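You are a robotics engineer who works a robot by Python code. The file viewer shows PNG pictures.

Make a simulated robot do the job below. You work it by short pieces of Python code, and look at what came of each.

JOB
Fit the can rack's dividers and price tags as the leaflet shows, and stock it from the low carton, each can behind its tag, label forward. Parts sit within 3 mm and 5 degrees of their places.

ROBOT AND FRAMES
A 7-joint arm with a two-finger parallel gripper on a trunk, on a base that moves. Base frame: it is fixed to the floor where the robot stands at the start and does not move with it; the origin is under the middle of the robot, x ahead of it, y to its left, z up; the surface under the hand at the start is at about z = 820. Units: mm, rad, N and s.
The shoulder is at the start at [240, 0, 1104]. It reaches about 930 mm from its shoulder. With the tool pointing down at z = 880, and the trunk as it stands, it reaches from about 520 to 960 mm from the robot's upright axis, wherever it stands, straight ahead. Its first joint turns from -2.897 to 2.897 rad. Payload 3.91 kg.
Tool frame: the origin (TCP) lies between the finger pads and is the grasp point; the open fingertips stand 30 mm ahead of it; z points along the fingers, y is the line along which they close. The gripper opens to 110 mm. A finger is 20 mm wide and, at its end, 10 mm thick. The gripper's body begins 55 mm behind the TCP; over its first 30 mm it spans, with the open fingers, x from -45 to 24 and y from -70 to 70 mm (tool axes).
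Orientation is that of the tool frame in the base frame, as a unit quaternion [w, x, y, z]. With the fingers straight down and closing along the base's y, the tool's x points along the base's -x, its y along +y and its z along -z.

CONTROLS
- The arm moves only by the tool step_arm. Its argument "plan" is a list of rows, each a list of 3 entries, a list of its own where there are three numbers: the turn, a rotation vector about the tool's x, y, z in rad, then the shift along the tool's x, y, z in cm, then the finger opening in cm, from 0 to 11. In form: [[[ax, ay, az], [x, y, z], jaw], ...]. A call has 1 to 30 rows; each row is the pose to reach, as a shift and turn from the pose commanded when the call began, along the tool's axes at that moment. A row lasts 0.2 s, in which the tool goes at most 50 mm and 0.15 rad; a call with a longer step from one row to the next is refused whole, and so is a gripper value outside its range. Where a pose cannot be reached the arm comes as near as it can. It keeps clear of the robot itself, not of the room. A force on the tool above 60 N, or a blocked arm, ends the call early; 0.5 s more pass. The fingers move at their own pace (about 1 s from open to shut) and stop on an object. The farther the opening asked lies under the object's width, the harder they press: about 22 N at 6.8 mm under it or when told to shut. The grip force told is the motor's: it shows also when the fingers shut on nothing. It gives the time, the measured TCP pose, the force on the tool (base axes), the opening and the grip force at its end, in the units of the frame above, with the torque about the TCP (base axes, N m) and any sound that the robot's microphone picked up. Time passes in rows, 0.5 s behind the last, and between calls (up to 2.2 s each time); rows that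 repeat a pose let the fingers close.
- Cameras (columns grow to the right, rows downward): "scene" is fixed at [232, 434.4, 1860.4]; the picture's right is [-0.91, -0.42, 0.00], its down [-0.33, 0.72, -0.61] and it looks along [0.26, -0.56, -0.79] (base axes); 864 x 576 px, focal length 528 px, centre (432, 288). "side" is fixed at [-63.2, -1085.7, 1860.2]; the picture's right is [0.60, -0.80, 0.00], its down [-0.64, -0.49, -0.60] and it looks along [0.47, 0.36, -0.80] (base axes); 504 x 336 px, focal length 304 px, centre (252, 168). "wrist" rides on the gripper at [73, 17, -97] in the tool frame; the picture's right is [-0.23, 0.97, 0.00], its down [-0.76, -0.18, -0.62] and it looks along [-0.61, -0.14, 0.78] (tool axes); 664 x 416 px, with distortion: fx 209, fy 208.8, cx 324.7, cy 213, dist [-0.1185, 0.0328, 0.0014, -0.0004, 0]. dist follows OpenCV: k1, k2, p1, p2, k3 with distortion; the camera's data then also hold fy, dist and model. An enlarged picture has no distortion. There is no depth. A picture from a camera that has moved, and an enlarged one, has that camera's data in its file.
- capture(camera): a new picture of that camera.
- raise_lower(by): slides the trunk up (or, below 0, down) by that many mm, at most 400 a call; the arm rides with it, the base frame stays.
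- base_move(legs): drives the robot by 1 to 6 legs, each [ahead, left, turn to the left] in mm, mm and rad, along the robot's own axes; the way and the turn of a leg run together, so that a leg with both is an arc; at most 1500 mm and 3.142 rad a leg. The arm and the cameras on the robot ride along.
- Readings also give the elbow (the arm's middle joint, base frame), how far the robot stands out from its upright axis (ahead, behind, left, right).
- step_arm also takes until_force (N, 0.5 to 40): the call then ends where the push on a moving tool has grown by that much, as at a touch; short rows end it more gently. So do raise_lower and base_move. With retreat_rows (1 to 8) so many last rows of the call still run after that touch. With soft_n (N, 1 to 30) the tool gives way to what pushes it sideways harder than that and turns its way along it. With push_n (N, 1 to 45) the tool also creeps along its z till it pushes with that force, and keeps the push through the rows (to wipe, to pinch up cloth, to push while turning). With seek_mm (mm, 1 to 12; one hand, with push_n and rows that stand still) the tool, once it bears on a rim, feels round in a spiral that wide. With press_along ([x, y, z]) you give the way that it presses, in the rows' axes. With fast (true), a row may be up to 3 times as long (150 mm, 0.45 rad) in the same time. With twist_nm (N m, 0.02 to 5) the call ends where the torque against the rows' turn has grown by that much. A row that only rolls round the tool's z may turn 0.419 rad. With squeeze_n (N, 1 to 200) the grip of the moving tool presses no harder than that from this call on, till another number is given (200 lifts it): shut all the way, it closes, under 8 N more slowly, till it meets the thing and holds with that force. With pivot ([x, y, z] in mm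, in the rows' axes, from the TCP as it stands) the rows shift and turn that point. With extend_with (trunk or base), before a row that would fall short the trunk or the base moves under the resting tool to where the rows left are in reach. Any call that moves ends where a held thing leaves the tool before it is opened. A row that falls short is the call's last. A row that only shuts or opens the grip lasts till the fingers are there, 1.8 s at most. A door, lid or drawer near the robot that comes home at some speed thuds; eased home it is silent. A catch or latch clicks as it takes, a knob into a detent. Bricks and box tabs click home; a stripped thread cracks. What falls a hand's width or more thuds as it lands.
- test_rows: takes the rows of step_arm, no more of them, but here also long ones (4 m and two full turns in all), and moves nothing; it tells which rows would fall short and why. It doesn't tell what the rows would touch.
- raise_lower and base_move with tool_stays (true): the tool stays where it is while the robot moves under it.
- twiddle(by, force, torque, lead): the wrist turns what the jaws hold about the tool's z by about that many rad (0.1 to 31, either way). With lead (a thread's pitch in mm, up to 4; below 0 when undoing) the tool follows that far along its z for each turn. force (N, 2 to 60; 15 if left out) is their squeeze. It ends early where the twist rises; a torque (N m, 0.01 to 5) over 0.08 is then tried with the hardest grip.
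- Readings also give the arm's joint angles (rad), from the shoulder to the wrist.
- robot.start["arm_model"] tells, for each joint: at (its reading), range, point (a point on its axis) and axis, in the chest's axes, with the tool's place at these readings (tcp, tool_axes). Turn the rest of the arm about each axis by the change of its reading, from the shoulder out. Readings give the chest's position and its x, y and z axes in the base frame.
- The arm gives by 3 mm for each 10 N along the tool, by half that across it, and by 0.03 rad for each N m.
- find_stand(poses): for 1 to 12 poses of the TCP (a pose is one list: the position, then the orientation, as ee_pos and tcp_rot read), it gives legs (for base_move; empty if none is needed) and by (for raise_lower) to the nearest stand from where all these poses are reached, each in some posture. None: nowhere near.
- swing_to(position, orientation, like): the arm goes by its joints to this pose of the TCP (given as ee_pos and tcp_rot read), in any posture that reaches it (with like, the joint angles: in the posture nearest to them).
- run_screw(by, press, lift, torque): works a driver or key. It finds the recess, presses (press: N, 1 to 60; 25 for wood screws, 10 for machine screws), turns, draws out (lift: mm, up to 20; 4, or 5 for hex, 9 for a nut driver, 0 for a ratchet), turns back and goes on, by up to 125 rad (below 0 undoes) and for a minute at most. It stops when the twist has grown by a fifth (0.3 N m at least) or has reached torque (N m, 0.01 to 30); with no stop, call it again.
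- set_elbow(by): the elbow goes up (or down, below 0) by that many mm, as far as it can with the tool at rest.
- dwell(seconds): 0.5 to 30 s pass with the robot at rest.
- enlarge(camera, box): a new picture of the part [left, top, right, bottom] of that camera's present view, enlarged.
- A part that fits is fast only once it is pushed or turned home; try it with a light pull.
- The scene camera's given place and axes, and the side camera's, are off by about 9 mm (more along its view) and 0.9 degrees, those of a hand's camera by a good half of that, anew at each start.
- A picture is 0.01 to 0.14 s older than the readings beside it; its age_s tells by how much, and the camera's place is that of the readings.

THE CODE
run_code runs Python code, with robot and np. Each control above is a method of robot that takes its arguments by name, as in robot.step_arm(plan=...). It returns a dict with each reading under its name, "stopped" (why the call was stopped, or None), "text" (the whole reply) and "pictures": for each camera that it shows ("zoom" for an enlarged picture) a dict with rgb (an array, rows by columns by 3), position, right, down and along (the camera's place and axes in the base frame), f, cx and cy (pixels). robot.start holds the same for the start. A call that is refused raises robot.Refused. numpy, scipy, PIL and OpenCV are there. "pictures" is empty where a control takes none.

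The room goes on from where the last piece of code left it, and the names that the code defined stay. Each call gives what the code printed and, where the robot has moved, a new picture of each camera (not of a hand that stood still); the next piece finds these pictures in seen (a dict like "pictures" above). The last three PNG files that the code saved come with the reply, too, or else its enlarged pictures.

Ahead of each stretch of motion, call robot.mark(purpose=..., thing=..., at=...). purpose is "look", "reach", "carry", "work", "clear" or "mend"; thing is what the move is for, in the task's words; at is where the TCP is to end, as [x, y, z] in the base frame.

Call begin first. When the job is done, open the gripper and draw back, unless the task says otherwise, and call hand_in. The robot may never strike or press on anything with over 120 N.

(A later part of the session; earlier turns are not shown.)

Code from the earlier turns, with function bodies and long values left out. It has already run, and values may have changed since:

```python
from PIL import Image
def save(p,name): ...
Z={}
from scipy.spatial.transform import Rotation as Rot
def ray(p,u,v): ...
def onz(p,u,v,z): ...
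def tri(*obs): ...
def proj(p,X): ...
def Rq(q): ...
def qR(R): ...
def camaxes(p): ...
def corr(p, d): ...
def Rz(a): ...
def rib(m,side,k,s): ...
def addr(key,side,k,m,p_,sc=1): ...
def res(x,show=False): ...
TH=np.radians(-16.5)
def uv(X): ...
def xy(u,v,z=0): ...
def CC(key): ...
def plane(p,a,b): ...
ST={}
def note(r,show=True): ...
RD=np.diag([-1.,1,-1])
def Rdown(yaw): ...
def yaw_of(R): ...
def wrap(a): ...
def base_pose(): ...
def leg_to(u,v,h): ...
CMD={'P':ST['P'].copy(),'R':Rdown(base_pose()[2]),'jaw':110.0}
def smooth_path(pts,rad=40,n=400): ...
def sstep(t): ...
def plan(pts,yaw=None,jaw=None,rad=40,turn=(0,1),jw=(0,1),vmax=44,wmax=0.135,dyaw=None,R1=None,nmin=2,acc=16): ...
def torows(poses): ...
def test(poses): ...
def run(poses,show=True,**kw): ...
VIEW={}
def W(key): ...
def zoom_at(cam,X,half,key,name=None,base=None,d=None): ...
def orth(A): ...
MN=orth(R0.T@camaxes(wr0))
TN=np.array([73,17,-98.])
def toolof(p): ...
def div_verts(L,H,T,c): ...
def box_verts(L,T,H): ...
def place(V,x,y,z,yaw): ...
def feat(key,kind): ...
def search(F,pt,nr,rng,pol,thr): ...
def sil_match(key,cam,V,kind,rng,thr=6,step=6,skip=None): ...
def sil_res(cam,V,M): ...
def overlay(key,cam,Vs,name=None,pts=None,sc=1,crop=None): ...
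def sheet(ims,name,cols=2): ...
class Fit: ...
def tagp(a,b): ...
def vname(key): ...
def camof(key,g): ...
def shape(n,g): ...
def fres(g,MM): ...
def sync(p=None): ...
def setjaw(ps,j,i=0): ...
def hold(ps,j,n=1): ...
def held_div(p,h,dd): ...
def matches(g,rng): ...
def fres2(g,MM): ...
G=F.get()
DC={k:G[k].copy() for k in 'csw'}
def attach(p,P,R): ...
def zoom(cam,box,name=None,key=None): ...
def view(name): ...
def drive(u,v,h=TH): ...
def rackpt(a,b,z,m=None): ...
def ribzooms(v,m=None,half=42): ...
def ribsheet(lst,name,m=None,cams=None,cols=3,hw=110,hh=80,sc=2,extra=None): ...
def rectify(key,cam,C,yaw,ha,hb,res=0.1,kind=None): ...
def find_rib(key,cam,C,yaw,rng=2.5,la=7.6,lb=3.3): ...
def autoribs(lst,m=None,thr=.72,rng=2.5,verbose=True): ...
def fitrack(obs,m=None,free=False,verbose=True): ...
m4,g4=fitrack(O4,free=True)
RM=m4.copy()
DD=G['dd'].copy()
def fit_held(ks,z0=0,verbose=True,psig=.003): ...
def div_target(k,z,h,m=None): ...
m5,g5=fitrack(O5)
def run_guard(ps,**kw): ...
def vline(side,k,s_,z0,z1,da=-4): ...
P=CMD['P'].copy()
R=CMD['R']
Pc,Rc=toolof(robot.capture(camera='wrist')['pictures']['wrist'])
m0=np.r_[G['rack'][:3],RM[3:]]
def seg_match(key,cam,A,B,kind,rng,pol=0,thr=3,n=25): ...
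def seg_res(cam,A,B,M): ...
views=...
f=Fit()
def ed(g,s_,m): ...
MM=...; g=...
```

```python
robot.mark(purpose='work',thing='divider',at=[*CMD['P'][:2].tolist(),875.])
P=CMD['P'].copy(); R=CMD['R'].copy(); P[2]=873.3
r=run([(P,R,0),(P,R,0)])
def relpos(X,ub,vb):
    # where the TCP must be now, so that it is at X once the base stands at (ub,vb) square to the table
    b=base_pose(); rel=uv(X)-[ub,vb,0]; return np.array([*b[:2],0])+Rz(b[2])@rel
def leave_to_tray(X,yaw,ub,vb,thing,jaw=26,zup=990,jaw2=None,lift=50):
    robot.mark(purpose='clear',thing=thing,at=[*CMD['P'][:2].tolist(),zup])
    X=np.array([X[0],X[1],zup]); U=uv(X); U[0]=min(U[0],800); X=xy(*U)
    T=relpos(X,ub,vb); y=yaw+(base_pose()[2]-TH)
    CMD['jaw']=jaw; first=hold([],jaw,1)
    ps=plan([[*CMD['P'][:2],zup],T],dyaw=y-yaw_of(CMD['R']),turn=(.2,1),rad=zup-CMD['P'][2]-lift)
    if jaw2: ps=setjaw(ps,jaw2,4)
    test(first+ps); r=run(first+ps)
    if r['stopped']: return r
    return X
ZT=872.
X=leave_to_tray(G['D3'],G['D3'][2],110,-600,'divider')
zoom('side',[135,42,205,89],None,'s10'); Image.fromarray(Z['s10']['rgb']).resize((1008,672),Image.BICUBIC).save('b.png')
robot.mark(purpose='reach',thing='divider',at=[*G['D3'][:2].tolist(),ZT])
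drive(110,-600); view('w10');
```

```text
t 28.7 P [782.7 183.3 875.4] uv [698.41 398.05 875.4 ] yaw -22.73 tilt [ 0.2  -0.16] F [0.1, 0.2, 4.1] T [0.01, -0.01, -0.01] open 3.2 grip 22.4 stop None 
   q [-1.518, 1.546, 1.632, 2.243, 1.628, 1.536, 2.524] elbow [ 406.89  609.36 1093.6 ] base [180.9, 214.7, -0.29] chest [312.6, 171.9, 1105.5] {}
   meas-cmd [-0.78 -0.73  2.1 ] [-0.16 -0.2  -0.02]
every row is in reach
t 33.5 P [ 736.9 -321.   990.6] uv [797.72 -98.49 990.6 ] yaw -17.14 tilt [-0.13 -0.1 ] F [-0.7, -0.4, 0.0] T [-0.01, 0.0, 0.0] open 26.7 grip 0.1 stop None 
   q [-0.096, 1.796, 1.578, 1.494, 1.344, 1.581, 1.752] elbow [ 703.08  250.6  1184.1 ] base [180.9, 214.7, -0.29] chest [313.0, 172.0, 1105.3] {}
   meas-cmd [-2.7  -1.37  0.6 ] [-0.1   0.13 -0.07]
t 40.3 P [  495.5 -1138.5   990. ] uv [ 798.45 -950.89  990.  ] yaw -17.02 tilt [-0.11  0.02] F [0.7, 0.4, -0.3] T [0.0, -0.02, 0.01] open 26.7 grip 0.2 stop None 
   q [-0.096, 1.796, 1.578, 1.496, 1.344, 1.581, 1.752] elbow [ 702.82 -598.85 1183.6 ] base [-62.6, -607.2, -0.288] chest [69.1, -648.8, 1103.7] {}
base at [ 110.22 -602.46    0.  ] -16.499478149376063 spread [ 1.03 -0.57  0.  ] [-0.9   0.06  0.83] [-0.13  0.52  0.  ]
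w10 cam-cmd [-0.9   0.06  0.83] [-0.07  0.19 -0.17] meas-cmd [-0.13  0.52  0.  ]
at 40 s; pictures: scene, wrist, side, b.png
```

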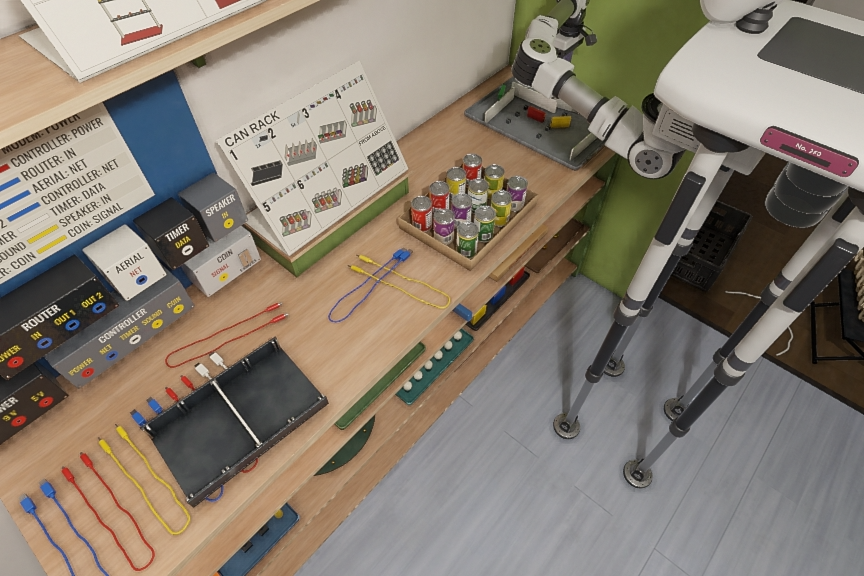

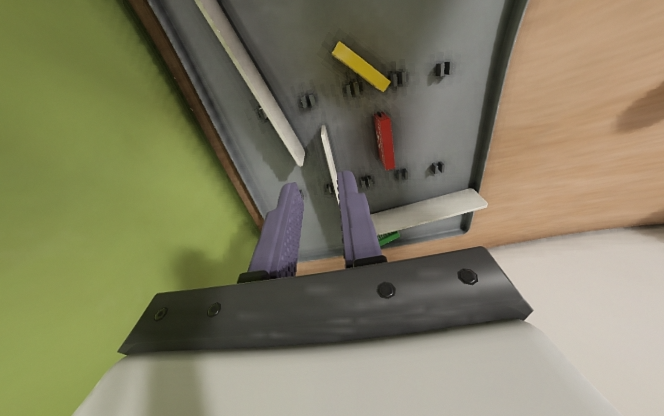

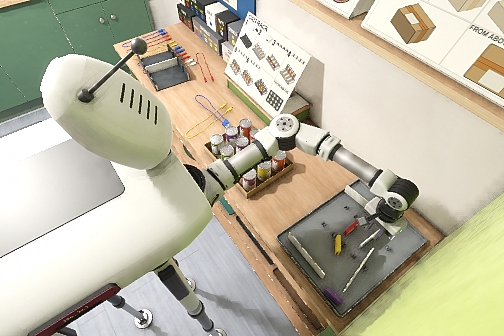

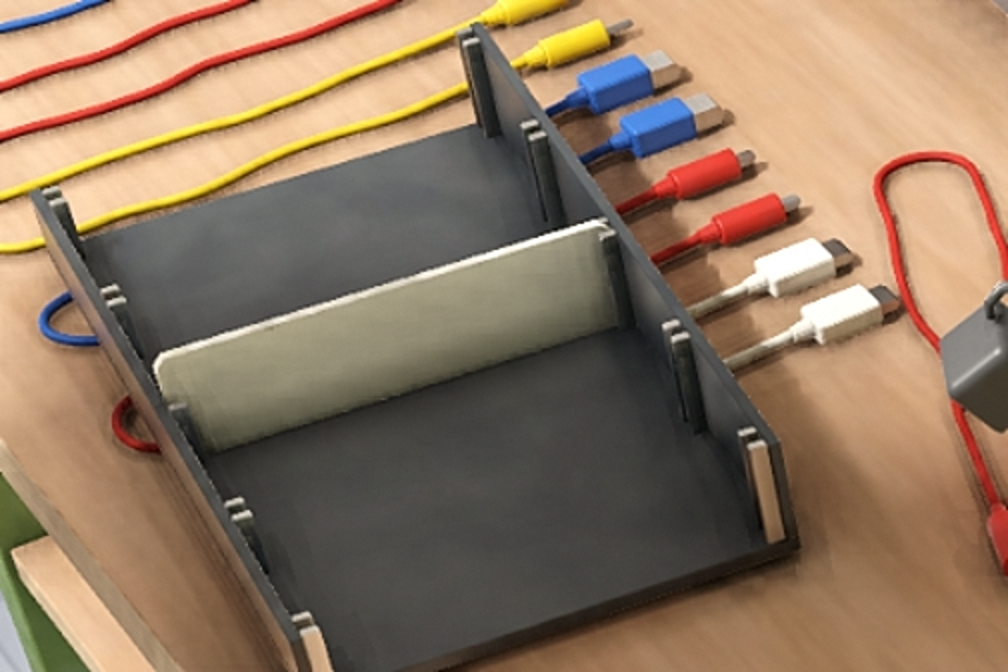

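```python
def attach(p,P,R):
    p['rep']=(np.array(p['position']),camaxes(p)); R=orth(camaxes(p))@MN.T
    p['position']=P+R@TN; return p
left=['D1','D3','D4','D5','green','red','yellow','purple']
def locate_tray(v,target,name='a.png'):
    p=view(v); cam=corr(p,DC['w']); ks=[]
    boxes=[[60,0,300,150],[220,0,460,150],[380,0,620,150],[100,110,340,260],[290,110,530,260]]
    for i,b in enumerate(boxes): zoom('wrist',b,None,f'{v}_{i}'); ks.append(f'{v}_{i}')
    zoom_at('wrist',shape(target,G).mean(0),70,f'{v}_t',base=p); ks.append(f'{v}_t')
    c0=np.array([*G[target][:2],0]); f=Fit(); f.add('d',[0,0,0,0],[3,3,.7,.004]); f.add('own',[0,0,0],[.5,.5,.004]); g=f.get()
    def sh(n,g):
        V=shape(n,G)
        if n==target: V=(V-c0)@Rz(g['own'][2]).T+c0+[*g['own'][:2],0]
        return (V-c0)@Rz(g['d'][3]).T+c0+g['d'][:3]
    C={k:CC(k) for k in ks}
    for rng in(3,1.5):
        MM={}
        for k in ks:
            for n in left:
                V=sh(n,g)
                if ((V-C[k]['position'])@C[k]['along']).min()<30: continue
                mmpx=np.linalg.norm(V.mean(0)-C[k]['position'])/C[k]['f']
                M=sil_match(k,C[k],V,'white' if n[0]=='D' else n,max(2.5,rng/mmpx),thr=7,step=6)
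                if len(M)>2: MM[k,n]=M
        fr=lambda g:np.concatenate([sil_res(C[k],sh(n,g),M)/1.2 for (k,n),M in MM.items()])
        g=f.solve(fr,'cauchy',12)
    print('tray',g['d'][:3],np.degrees(g['d'][3]),'own',g['own'][:2],np.degrees(g['own'][2]),'n',len(fr(g)),'med %.2f'%np.median(np.abs(fr(g))*1.2))
    sheet([overlay(k,C[k],[sh(n,g) for n in left if ((sh(n,g)-C[k]['position'])@C[k]['along']).min()>30]) for k in(ks[1],ks[-1])],name)
    c=sh(target,g).mean(0); return c[:2],G[target][2]+g['d'][3]+g['own'][2]
c,y=locate_tray('w10','D3'); print(c,np.degrees(y))
```

```text
w10 cam-cmd [-0.9   0.06  0.83] [-0.07  0.19 -0.17] meas-cmd [-0.13  0.52  0.  ]
tray [ 0.37 -0.39 -1.4 ] -0.08803532719370483 own [-0.3  -0.16] -0.33655643622883724 n 524 med 0.20
[  576.66 -1161.04] -17.38114692310904
at 40 s; pictures: a.png
```

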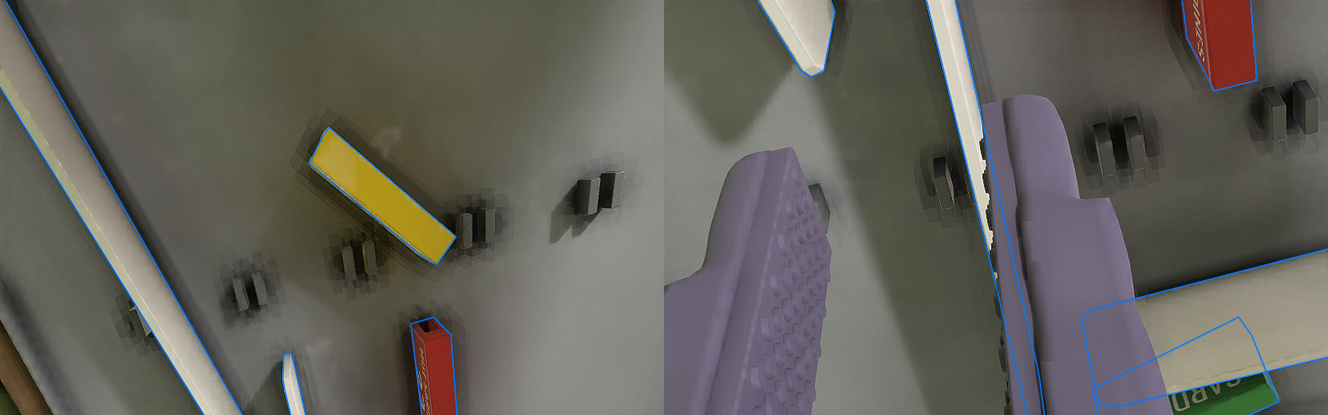

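```python
CMD['P'][2]+=0.5
def pick(c,y,z,thing,jaw=26,zmid=935,minopen=2,maxopen=6,**kw):
    tgt=np.array([c[0],c[1],z]); d=np.linalg.norm(CMD['P'][:2]-tgt[:2])
    robot.mark(purpose='reach',thing=thing,at=tgt.tolist())
    R1=Rdown(y)
    via=[c[0],c[1],max(zmid,min(CMD['P'][2]-10,zmid+d*.3))]
    L=np.linalg.norm(CMD['P']-via); tf=L/(L+via[2]-z)
    ps=setjaw(plan([via,tgt],R1=R1,turn=(0,max(tf,.3)),rad=25,vmax=38),jaw)
    ps=hold(hold(ps,jaw,1),0,1); r=run(ps,**kw)
    return (not r['stopped']) and minopen<r['opening']<maxopen and r['gripper_force']>5
def carry_to_rack(X,yaw,thing,final,dv=150,zup=990,lift=55,ub=110):
    su=uv(X); vb=su[1]-dv; T=relpos([X[0],X[1],zup],ub,vb); y=yaw+(base_pose()[2]-TH)
    ps=plan([[*CMD['P'][:2],zup],T],dyaw=y-yaw_of(CMD['R']) if abs(y-yaw_of(CMD['R']))<=np.pi else wrap(y-yaw_of(CMD['R'])),turn=(.2,1),rad=zup-CMD['P'][2]-lift); test(ps)
    robot.mark(purpose='carry',thing=thing,at=list(map(float,final)))
    r=run(ps)
    if r['stopped'] or r['opening']<2: return False
    r=drive(ub,vb); return not r['stopped']
def held_now(v):
    zoom('wrist',[215,0,335,75],None,v+'_a'); zoom('wrist',[245,75,365,150],None,v+'_b')
    return fit_held([v+'_a',v+'_b'])
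def held_div(p,h,dd):
    R=orth(camaxes(p))@MN.T; P=np.array(p['position'])-R@TN; V=div_verts(*dd)-[0,0,dd[1]+4]; V=V@RD.T
    return (V@Rot.from_rotvec(h[3:]).as_matrix().T+h[:3])@R.T+P
ok=pick(c,y,ZT,'divider'); print(ok)
if ok:
    h=held_now('w11')
    ok=carry_to_rack(rackpt(0,150,990),RM[2],'divider',rackpt(0,150,875))
if ok:
    view('w12'); h=held_now('w12'); L=ribzooms('w12',half=55); O=autoribs(L,verbose=False,rng=3.5); m,_=fitrack(O); ribsheet(L,'a.png',m)
```

```text
t 42.8 P [  576.  -1159.9   871.8] uv [ 881.71 -948.54  871.8 ] yaw -17.49 tilt [-0.23  0.03] F [0.7, -1.1, -0.1] T [-0.03, -0.04, -0.02] open 3.5 grip 22.3 stop None 
   q [-0.005, 1.613, 1.712, 1.182, 1.475, 1.457, 1.991] elbow [ 710.28 -635.64 1115.5 ] base [-62.6, -606.9, -0.288] chest [69.8, -645.6, 1105.0] {}
   meas-cmd [-0.66  1.14 -0.2 ] [ 0.03  0.23 -0.11]
True
held [ 0.31 -0.07 -0.58] [-0.04 -0.28 -0.12] sd [0.12 0.15 0.6 ] n 135 med 0.13570597503581894
every row is in reach
t 46.6 P [ 557.5 -632.2  990.8] uv [ 714.1  -447.83  990.8 ] yaw -22.60 tilt [-0.11  0.02] F [0.2, -0.8, -0.6] T [-0.02, 0.02, -0.01] open 3.3 grip 21.9 stop None 
   q [-1.489, 1.698, 1.381, 2.15, 1.358, 1.658, 2.566] elbow [ 414.85 -249.87 1157.5 ] base [-62.5, -606.9, -0.288] chest [69.8, -645.6, 1105.0] {}
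   meas-cmd [-0.25  1.49  0.8 ] [0.02 0.11 0.05]
t 54.6 P [845.5 327.3 990.6] uv [717.72 553.96 990.6 ] yaw -22.96 tilt [-0.11  0.02] F [1.0, 0.1, -0.6] T [-0.02, -0.02, -0.01] open 3.3 grip 22.5 stop None 
   q [-1.487, 1.7, 1.381, 2.15, 1.358, 1.658, 2.564] elbow [ 418.08  754.3  1158.2 ] base [219.3, 359.1, -0.291] chest [357.7, 316.2, 1104.7] {}
base at [112.87 405.56   0.  ] -16.822175163643085 spread [ 0.4  -1.45  0.  ] [-0.59  0.96  0.87] [0.19 0.49 0.6 ]
w12 cam-cmd [-0.59  0.96  0.87] [-0.06  0.17 -0.09] meas-cmd [0.19 0.49 0.6 ]
held [ 0.33 -0.06 -0.44] [-0.   -0.29 -0.05] sd [0.12 0.15 0.6 ] n 135 med 0.13574792753899256
rack [783.08 181.45] yaw -23.046 dz [-0.11] tilt [ 0.03 -0.13] shape [ 75.     4.38  87.16 852.31 868.04] sd [0.08 0.12] 0.03578405514842428 rms px 0.80 n=9
at 55 s; pictures: scene, wrist, side, a.png
```

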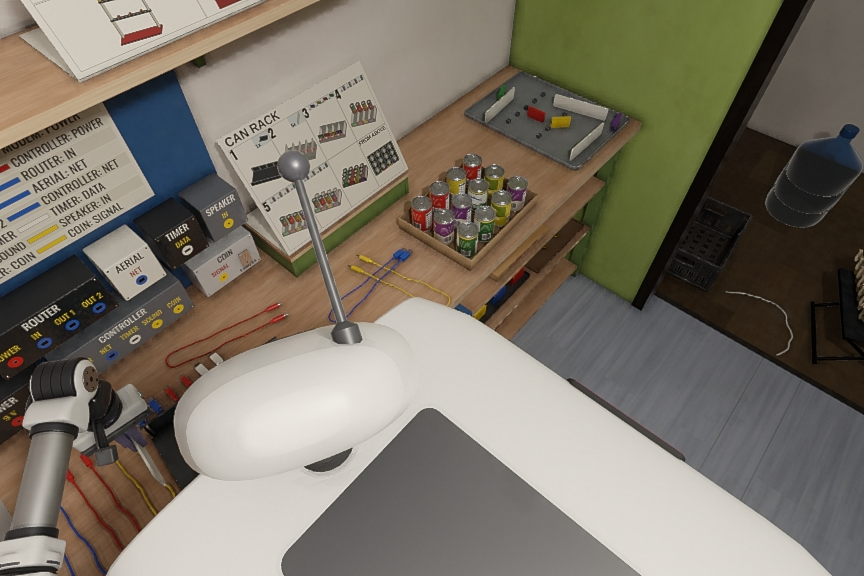

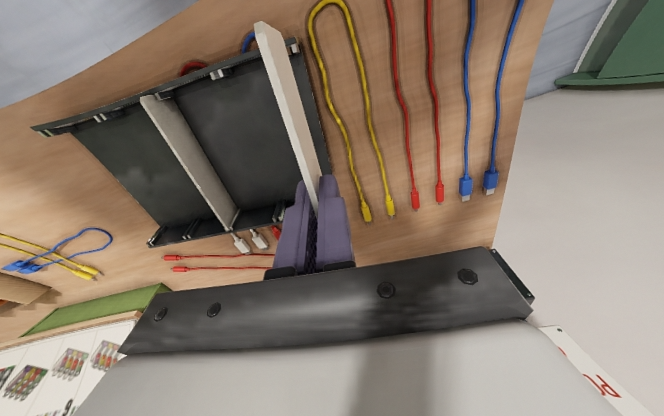

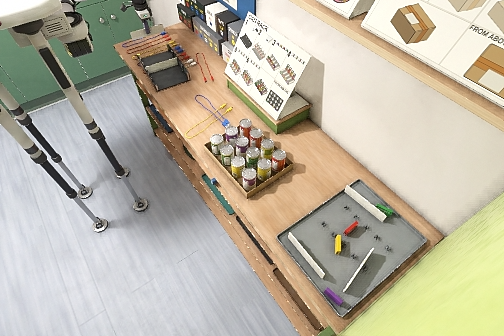

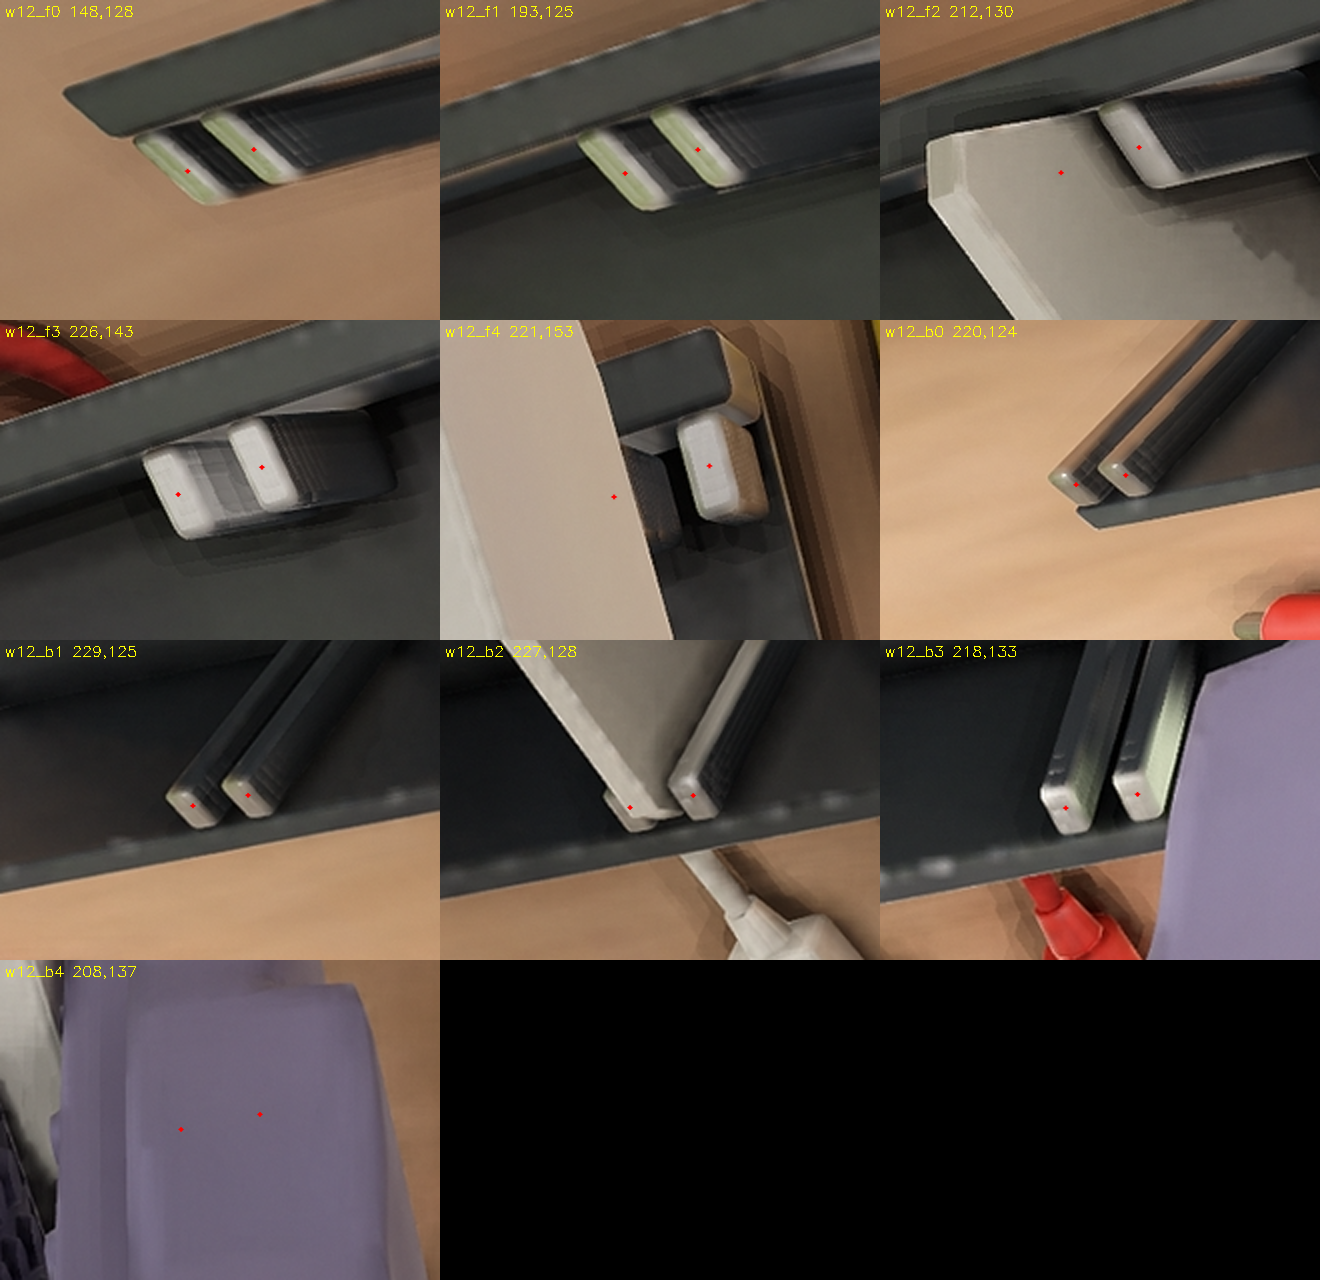

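```python
def syncR(v): CMD['R']=VIEW[v]['Rc'].copy()
def insert_div(k,h,m,v):
    global RM
    RM[:3]=m[:3]
    P,R=div_target(k,922,h)
    r=run(plan([P+[0,0,25],P],R1=R,turn=(0,.6),rad=15,vmax=35)); view(v); syncR(v)
    L=ribzooms(v,half=55); O=autoribs(L,verbose=False); m,g_=fitrack(O); ribsheet(L,'a.png',m,cols=4)
    P2,R2=div_target(k,869,h,m); d=Rz(-m[2])@(P2-P); dy=np.degrees(yaw_of(R2)-yaw_of(CMD['R'])); print('correction',d[:2],dy)
    if len(O)<5 or np.abs(d[:2]).max()>2 or abs(dy)>1: print('check first'); return None
    RM[:3]=m[:3]
    ps=[(P2+[0,0,z-869],R2,0) for z in(920,915,908,900,892,884,878,874,871,869)]
    robot.mark(purpose='work',thing='divider',at=(P2+[0,0,6]).tolist())
    r=run_guard(ps,until_force=12); print('z',CMD['P'][2]); zoom('wrist',[215,0,335,75],'b.png'); return r
r=insert_div(4,h,m,'w13')
```

```text
t 55.8 P [841.7 320.1 922.5] uv [716.13 545.97 922.5 ] yaw -22.96 tilt [-0.11  0.02] F [-0.5, -0.3, -1.2] T [0.01, -0.02, 0.02] open 3.3 grip 22.5 stop None 
   q [-1.48, 1.623, 1.532, 2.197, 1.504, 1.574, 2.531] elbow [ 424.91  758.72 1124.1 ] base [219.3, 359.0, -0.291] chest [357.6, 315.8, 1104.7] {}
   meas-cmd [-0.43  0.69  0.5 ] [0.02 0.11 0.13]
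w13 cam-cmd [-0.42  0.55  0.3 ] [0.01 0.28 0.  ] meas-cmd [-0.43  0.69  0.5 ]
rack [783.71 182.05] yaw -23.140 dz [0.47] tilt [-0.14 -0.06] shape [ 75.     4.38  87.16 852.31 868.04] sd [0.07 0.1 ] 0.03598094674077018 rms px 0.65 n=7
correction [0.58 0.81] -0.09647963537818677
t 59.1 P [843.4 321.  874.9] uv [717.5  547.32 874.9 ] yaw -22.96 tilt [-0.22  0.05] F [-0.7, 0.0, 1.8] T [0.02, 0.0, 0.0] open 3.3 grip 21.8 stop stopped in row 10: the force on the tool changed by as much as was asked; the commanded pose now lies on the row's line, as far along as the tool got 
   q [-1.475, 1.573, 1.641, 2.19, 1.607, 1.515, 2.532] elbow [ 424.79  757.02 1104.7 ] base [219.3, 359.0, -0.291] chest [357.5, 315.8, 1104.6] {}
['t: 59.1', 'ee_pos: [843.4, 321.0, 874.9]'] ["stopped in row 10: the force on the tool changed by as much as was asked; the commanded pose now lies on the row's line, as far along as the tool got"]
z 875.1272053798873
at 59 s; pictures: scene, wrist, side, a.png, b.png
```

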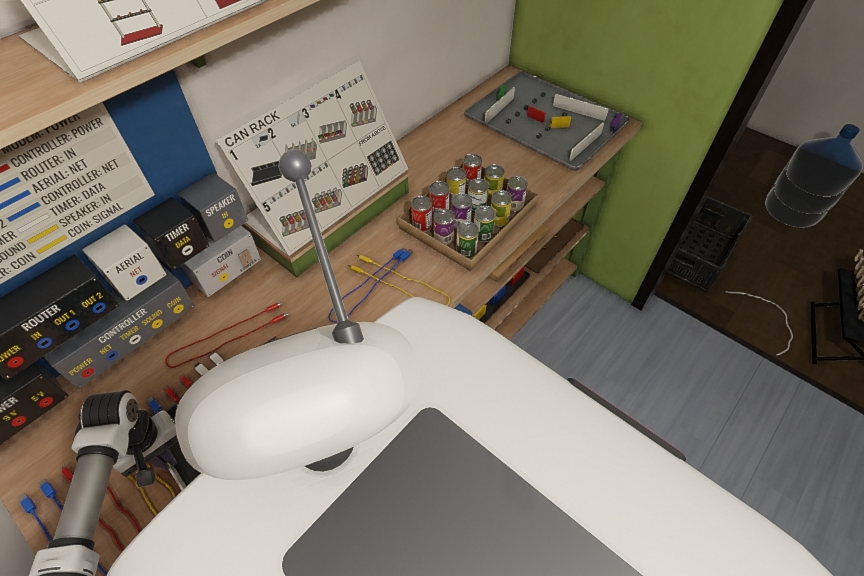

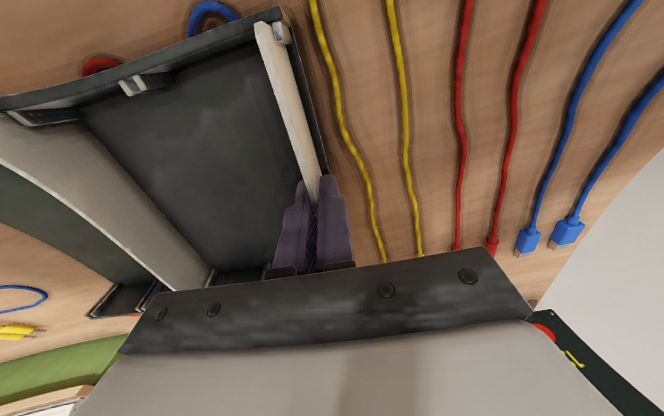

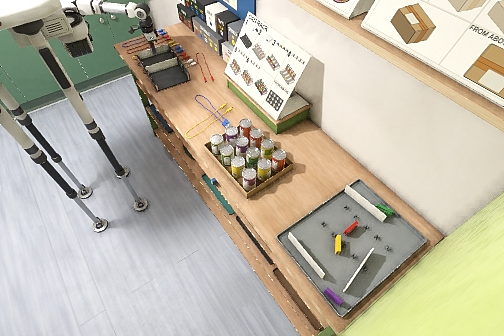

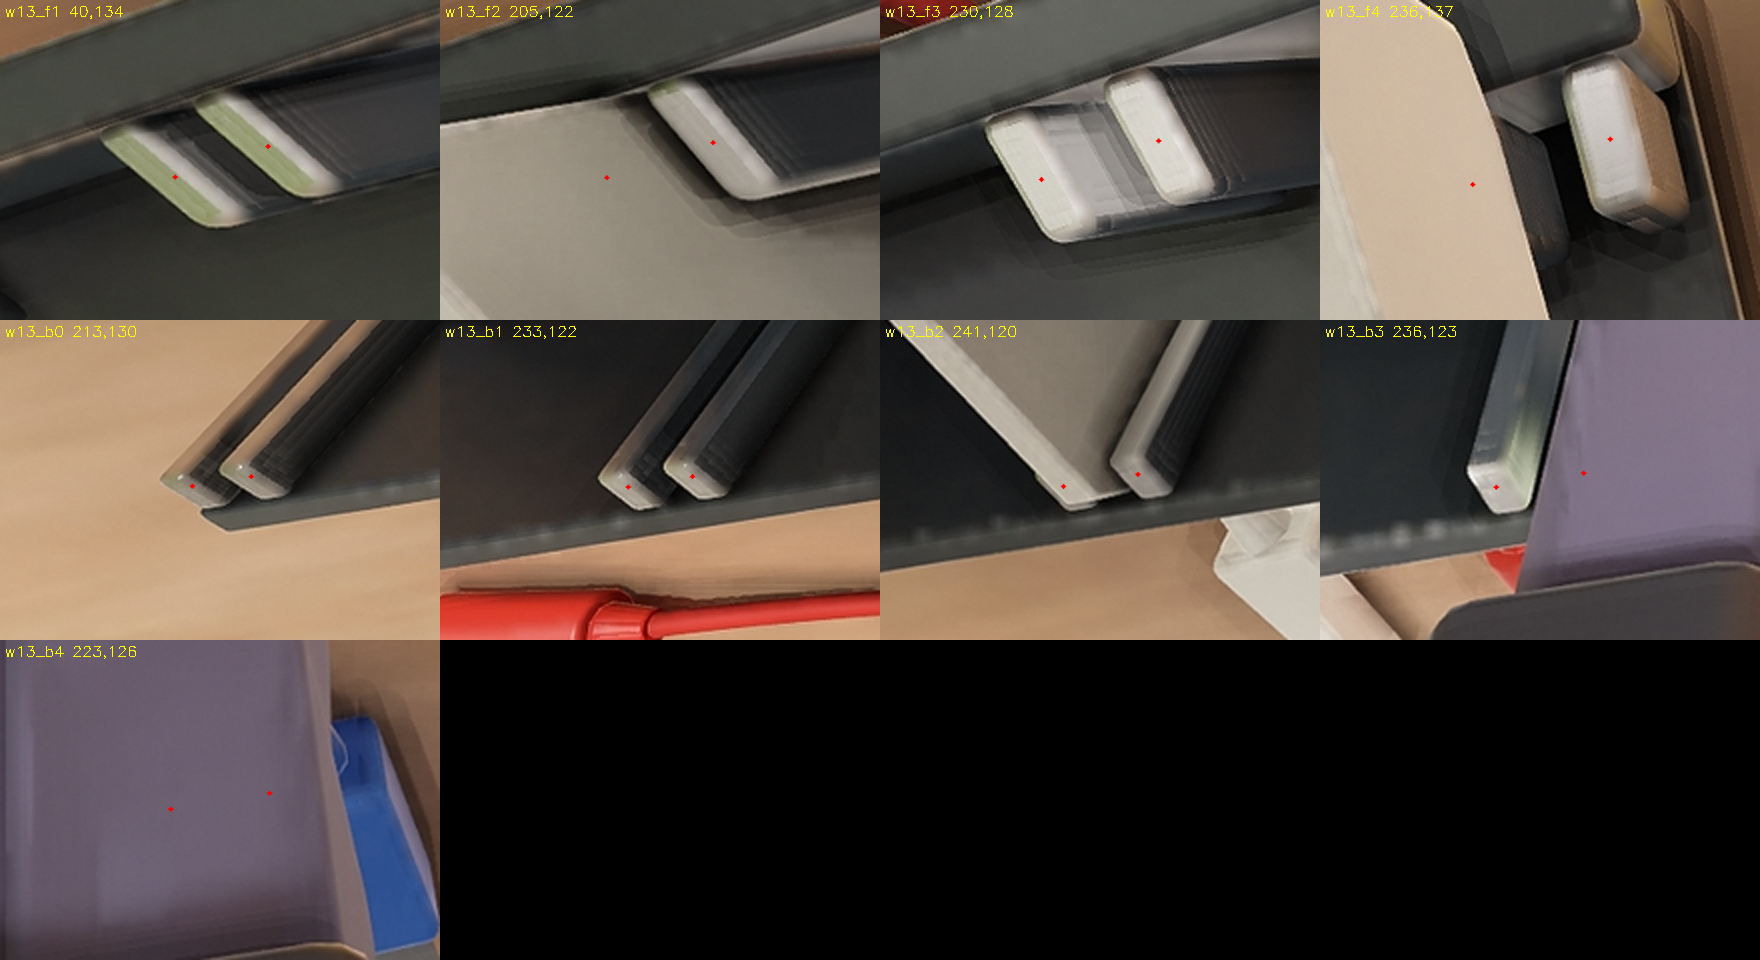

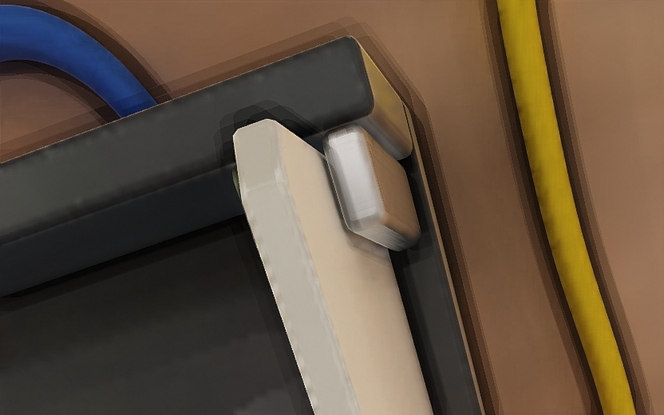

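```python
def fetch(n,thing,v,yaw=None,ub=110,vb=-600,jaw=26,jaw2=None,z=ZT,lift=50,prev=None):
    yaw=G[n][2] if yaw is None else yaw
    U=uv([*G[n][:2],0]); U[1]=max(U[1],-960)
    X=leave_to_tray(xy(*U),yaw,ub,vb,prev or thing,jaw=jaw,jaw2=jaw2,lift=lift)
    if isinstance(X,dict): return None
    robot.mark(purpose='reach',thing=thing,at=[*G[n][:2].tolist(),z])
    r=drive(ub,vb)
    if r['stopped']: return None
    c,y=locate_tray(v,n); y=yaw+(y-G[n][2]); print(c,np.degrees(y)); return c,y
left.remove('D3')
c,y=fetch('D4','divider','w14')
```

```text
every row is in reach
t 63.4 P [ 714.3 -167.5  987.5] uv [732.46  42.27 987.5 ] yaw -4.70 tilt [ 0.46 -0.02] F [-0.2, 0.5, 0.0] T [0.02, -0.02, 0.0] open 26.2 grip 0.2 stop None 
   q [-0.103, 1.855, 1.597, 1.688, 1.299, 1.515, 1.356] elbow [ 703.98  402.83 1202.8 ] base [219.3, 359.0, -0.291] chest [357.6, 315.8, 1104.7] {}
   meas-cmd [-0.37  0.78 -2.5 ] [-0.02 -0.46 -0.1 ]
t 71.5 P [  423.  -1125.7   987.5] uv [ 725.3 -959.2  987.5] yaw -4.81 tilt [ 0.45 -0.13] F [-0.2, -0.5, 0.2] T [0.02, 0.01, 0.0] open 26.2 grip 0.0 stop None 
   q [-0.103, 1.854, 1.595, 1.689, 1.299, 1.515, 1.356] elbow [ 695.39 -596.98 1203.5 ] base [-63.3, -601.1, -0.296] chest [67.4, -643.0, 1104.5] {}
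base at [ 106.95 -596.39    0.  ] -16.905588051843935 spread [ 0.05 -1.78  0.  ] [ 0.66  1.66 -1.47] [-0.71  0.12 -2.5 ]
w14 cam-cmd [ 0.66  1.66 -1.47] [-0.14 -0.45 -0.16] meas-cmd [-0.71  0.12 -2.5 ]
tray [ 0.28 -0.45  1.26] -0.019143522012678844 own [0.17 0.31] 0.09504165699993988 n 469 med 0.17
[  418.49 -1167.14] -4.203002295150677
at 72 s; pictures: scene, wrist, side, a.png
```

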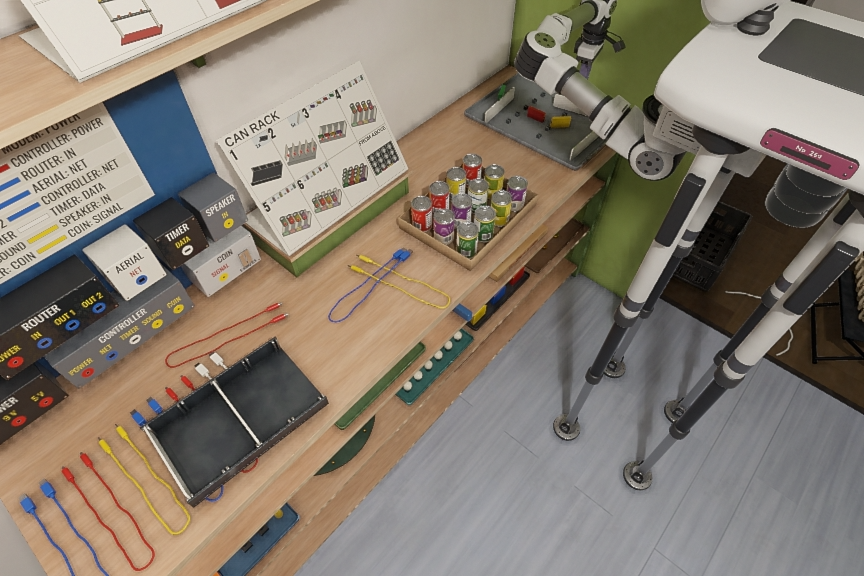

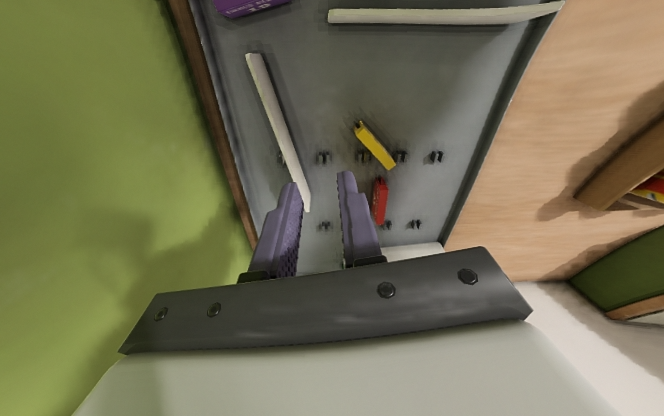

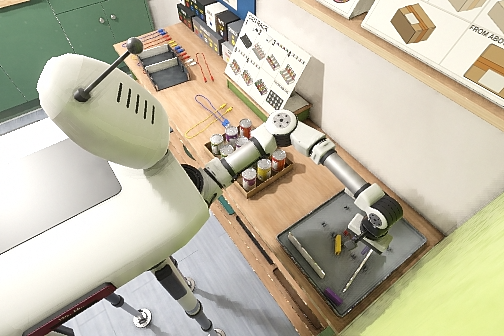

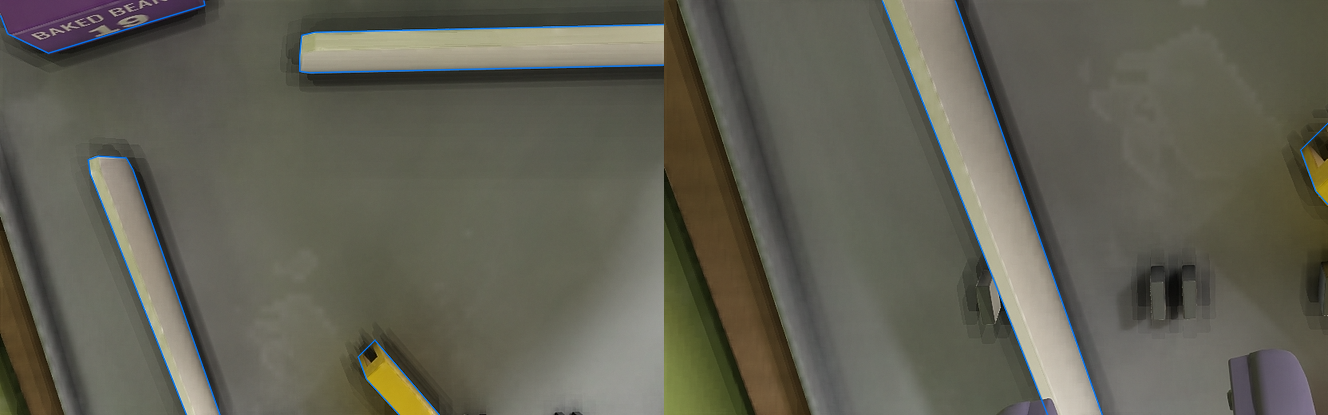

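```python
cam=CC('w14')
for px in((170,5),(205,135),(235,220)): print('wall foot',uv(onz(cam,*px,820)))
def blend(v,gain=.35,dz=None):
    e=Rot.from_matrix(VIEW[v]['Rc']@CMD['R'].T).as_rotvec(); CMD['R']=Rot.from_rotvec(e*gain).as_matrix()@CMD['R']
    ez=(VIEW[v]['Pc'][2]+VIEW[v]['P'][2])/2-CMD['P'][2]; CMD['P'][2]+=ez*gain if dz is None else dz
blend('w14',.7,dz=-1.9)
def insert_div(k,h,m,v):
    RM[:3]=m[:3]
    P,R=div_target(k,922,h)
    r=run(plan([P+[0,0,25],P],R1=R,turn=(0,.6),rad=15,vmax=35)); view(v); Ra=VIEW[v]['Rc']
    L=ribzooms(v,half=55); O=autoribs(L,verbose=False); m,g_=fitrack(O); ribsheet([l for l in L if abs(l[2]-k)<=1],'a.png',m,cols=3,sc=1)
    P2,R2=div_target(k,869,h,m); d=Rz(-m[2])@(P2-P); dy=wrap(yaw_of(R2)-yaw_of(Ra)); print('correction',d[:2],np.degrees(dy))
    if len(O)<5 or np.abs(d[:2]).max()>2 or abs(dy)>.02: print('check first'); return None
    RM[:3]=m[:3]; R2=Rz(dy)@CMD['R']
    ps=[(P2+[0,0,z-869],R2,0) for z in(920,915,908,900,892,884,878,874,871,869)]
    robot.mark(purpose='work',thing='divider',at=(P2+[0,0,6]).tolist())
    r=run_guard(ps,until_force=12); print('z',CMD['P'][2]); zoom('wrist',[215,0,335,75],'b.png'); return r
wall=min(uv(onz(cam,*px,820))[1] for px in((170,5),(205,135),(235,220)))
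ok=wall<-1090 and pick(c,y,ZT,'divider'); print(ok)
if ok:
    h=held_now('w15')
    ok=carry_to_rack(rackpt(0,75,990),RM[2],'divider',rackpt(0,75,875))
if ok:
    view('w16'); blend('w16'); h=held_now('w16'); L=ribzooms('w16',half=55); O=autoribs(L,verbose=False,rng=3.5); m,_=fitrack(O); ribsheet(L,'a.png',m,cols=5,sc=1)
```

```text
wall foot [  601.57 -1097.2    820.  ]
wall foot [  725.55 -1109.12   820.  ]
wall foot [  869.76 -1111.44   820.  ]
t 74.1 P [  419.1 -1167.5   871.3] uv [  733.43 -1000.39   871.3 ] yaw -4.36 tilt [ 0.23 -0.01] F [0.0, -0.2, 0.3] T [0.0, 0.01, -0.02] open 0.0 grip 16.3 stop None 
   q [0.035, 1.693, 1.765, 1.569, 1.45, 1.382, 1.34] elbow [ 703.81 -645.49 1141.3 ] base [-63.3, -601.0, -0.296] chest [67.5, -642.6, 1104.5] {}
   meas-cmd [ 0.61 -0.36 -0.7 ] [-0.01 -0.23 -0.15]
False
at 74 s; pictures: scene, wrist, side
```

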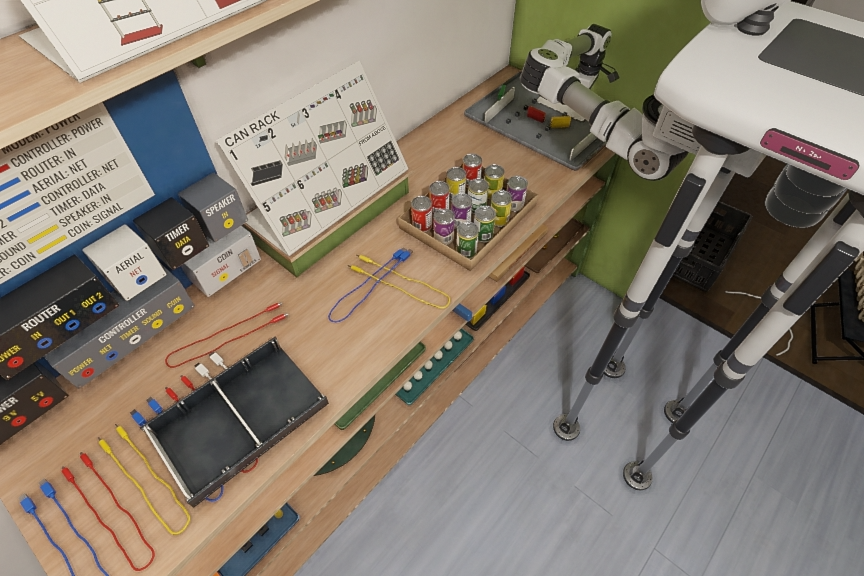

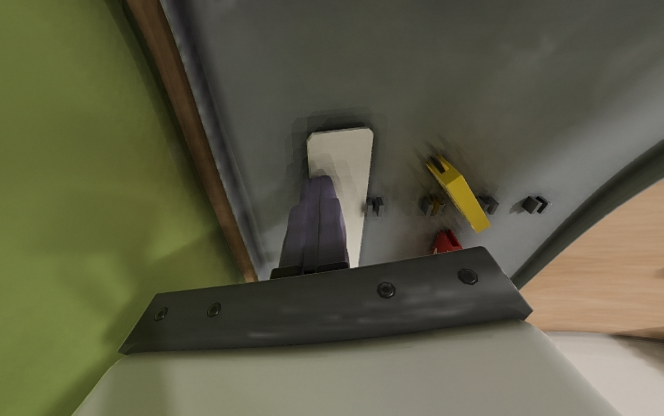

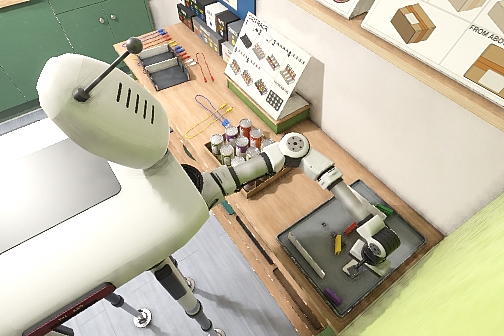

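```python
print(ST['r']['text'])
view('w17')
zoom('wrist',[250,110,450,280],'a.png','w17_a')
p=zoom('side',[320,225,410,310],None,'s17'); Image.fromarray(p['rgb']).resize((1008,672),Image.BICUBIC).save('b.png')
zoom('scene',[530,60,640,150],'c.png','c17');
cam=CC('w17')
for px in((308,134),(372,129),(361,262)): print(uv(onz(cam,*px,827.5)))
```

```text
t: 74.1
ee_pos: [419.1, -1167.5, 871.3]
tcp_rot: [0.002, 0.038, 0.999, 0.0]
force: [0.0, -0.2, 0.3]
mean force: [0.04, 0.06, -0.14]
wrist_torque: [0.0, 0.01, -0.02]
opening: 0.0
gripper_force: 16.3
joint angles: [0.035, 1.693, 1.765, 1.569, 1.45, 1.382, 1.34]
elbow: [491.5, -818.8, 1141.3]
joints allow a turn about the tool's z of: [1.571, -4.538]
trunk travel left (down, up): [-619.0, 63.0]
robot x, y, heading: [-63.3, -601.0, -0.296]
stands out: [684.0, 340.0, 340.0, 461.0]
chest position: [67.5, -642.6, 1104.5]
chest axes: [[0.9568, -0.2908, 0.0], [0.2908, 0.9568, 0.0], [0.0, 0.0, 1.0]]
w17 cam-cmd [0.99 0.34 1.25] [ 0.06 -0.3  -0.24] meas-cmd [ 0.61 -0.36 -0.7 ]
[  699.14 -1006.57   827.5 ]
[ 696.75 -965.26  827.5 ]
[ 831.6  -961.54  827.5 ]
at 74 s; pictures: a.png, b.png, c.png
```

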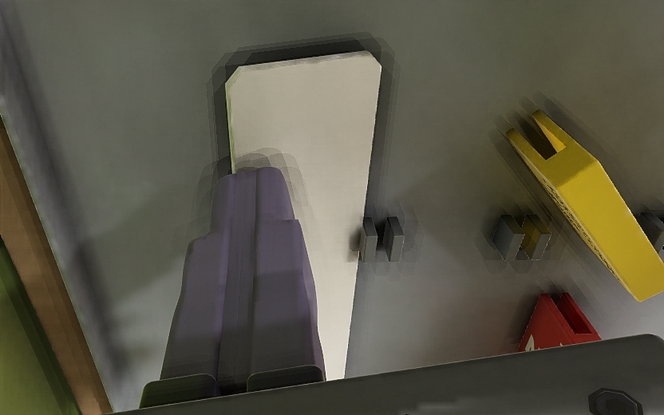

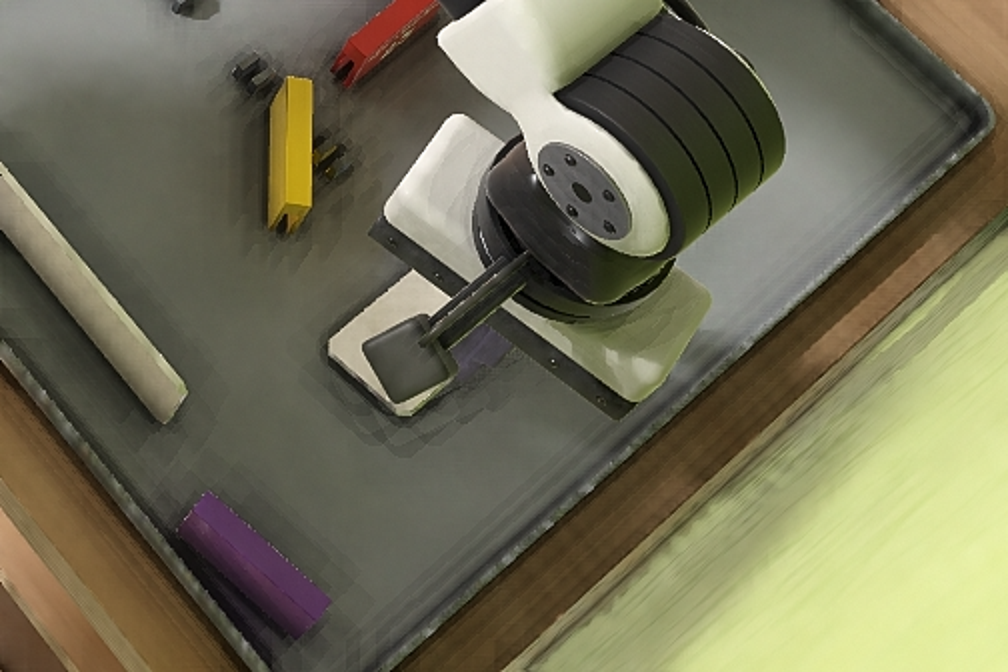

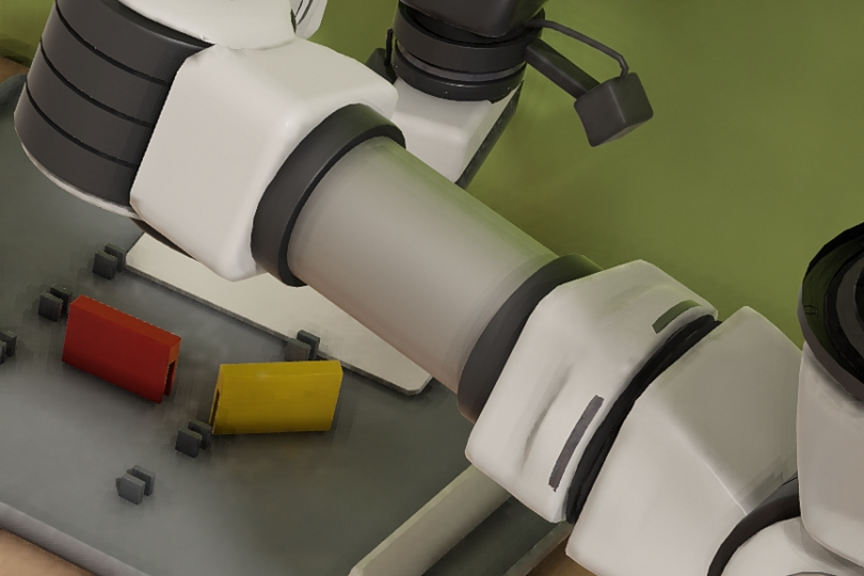

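```python
zoom('wrist',[285,115,395,184],None,'w17_b'); zoom('wrist',[310,190,420,270],None,'w17_c')
def flat_div(g):
    V=div_verts(*DD)-[0,0,DD[1]/2]; V=V@Rot.from_rotvec([np.pi/2,0,0]).as_matrix().T
    return V@Rot.from_euler('xyz',g['r']).as_matrix().T+g['p']
ks=['w17_b','w17_c','s17','c17']
A=tri((CC('w17_a'),381,66),(CC('s17'),328/2,341/2),(CC('c17'),417,392)); print('corner',uv(A[0]),A[1])
B=tri((CC('w17_a'),227,85),(CC('s17'),410/2,414/2)); print('corner2',uv(B[0]),B[1])
f=Fit(); f.add('p',xy(785,-984,A[0][2]-2),[10,10,6]); f.add('r',[0,0,TH+.03],[.2,.1,.1]); g=f.get()
for rng in(6,3,1.5,1):
    MM={k:sil_match(k,CC(k),flat_div(g),'white',max(2.5,rng*Z[k]['f']/np.linalg.norm(g['p']-Z[k]['position'])),thr=6,step=5) for k in ks}
    fr=lambda g:np.concatenate([sil_res(CC(k),flat_div(g),M)/1.2 for k,M in MM.items()])
    g=f.solve(fr,'cauchy',20)
print(uv(g['p']),np.degrees(g['r']),f.sd,len(fr(g)),np.median(np.abs(fr(g))))
sheet([overlay(k,CC(k),[flat_div(g)]) for k in ks],'a.png')
cam=CC('w14')
for px in((281,158),(323,157),(364,156),(401,156),(437,156),(325,226),(388,224),(415,224)): print('post',uv(onz(cam,*px,832)))
```

```text
corner [ 698.36 -964.47  827.9 ] [0.95 0.85 1.79]
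corner2 [  700.7  -1006.72   836.52] [0.36 0.36]
[ 788.45 -986.25  824.56] [  9.6    0.04 -16.57] {'p': array([0.07, 0.04, 0.11]), 'r': array([0.01, 0.  , 0.  ])} 144 0.07882890917711846
post [  758.01 -1012.32   832.  ]
post [ 758.9  -958.69  832.  ]
post [ 759.  -906.6  832. ]
post [ 759.72 -858.64  832.  ]
post [ 759.92 -810.23  832.  ]
post [ 877.37 -960.06  832.  ]
post [ 876.88 -857.9   832.  ]
post [ 878.71 -812.4   832.  ]
at 74 s; pictures: a.png
```

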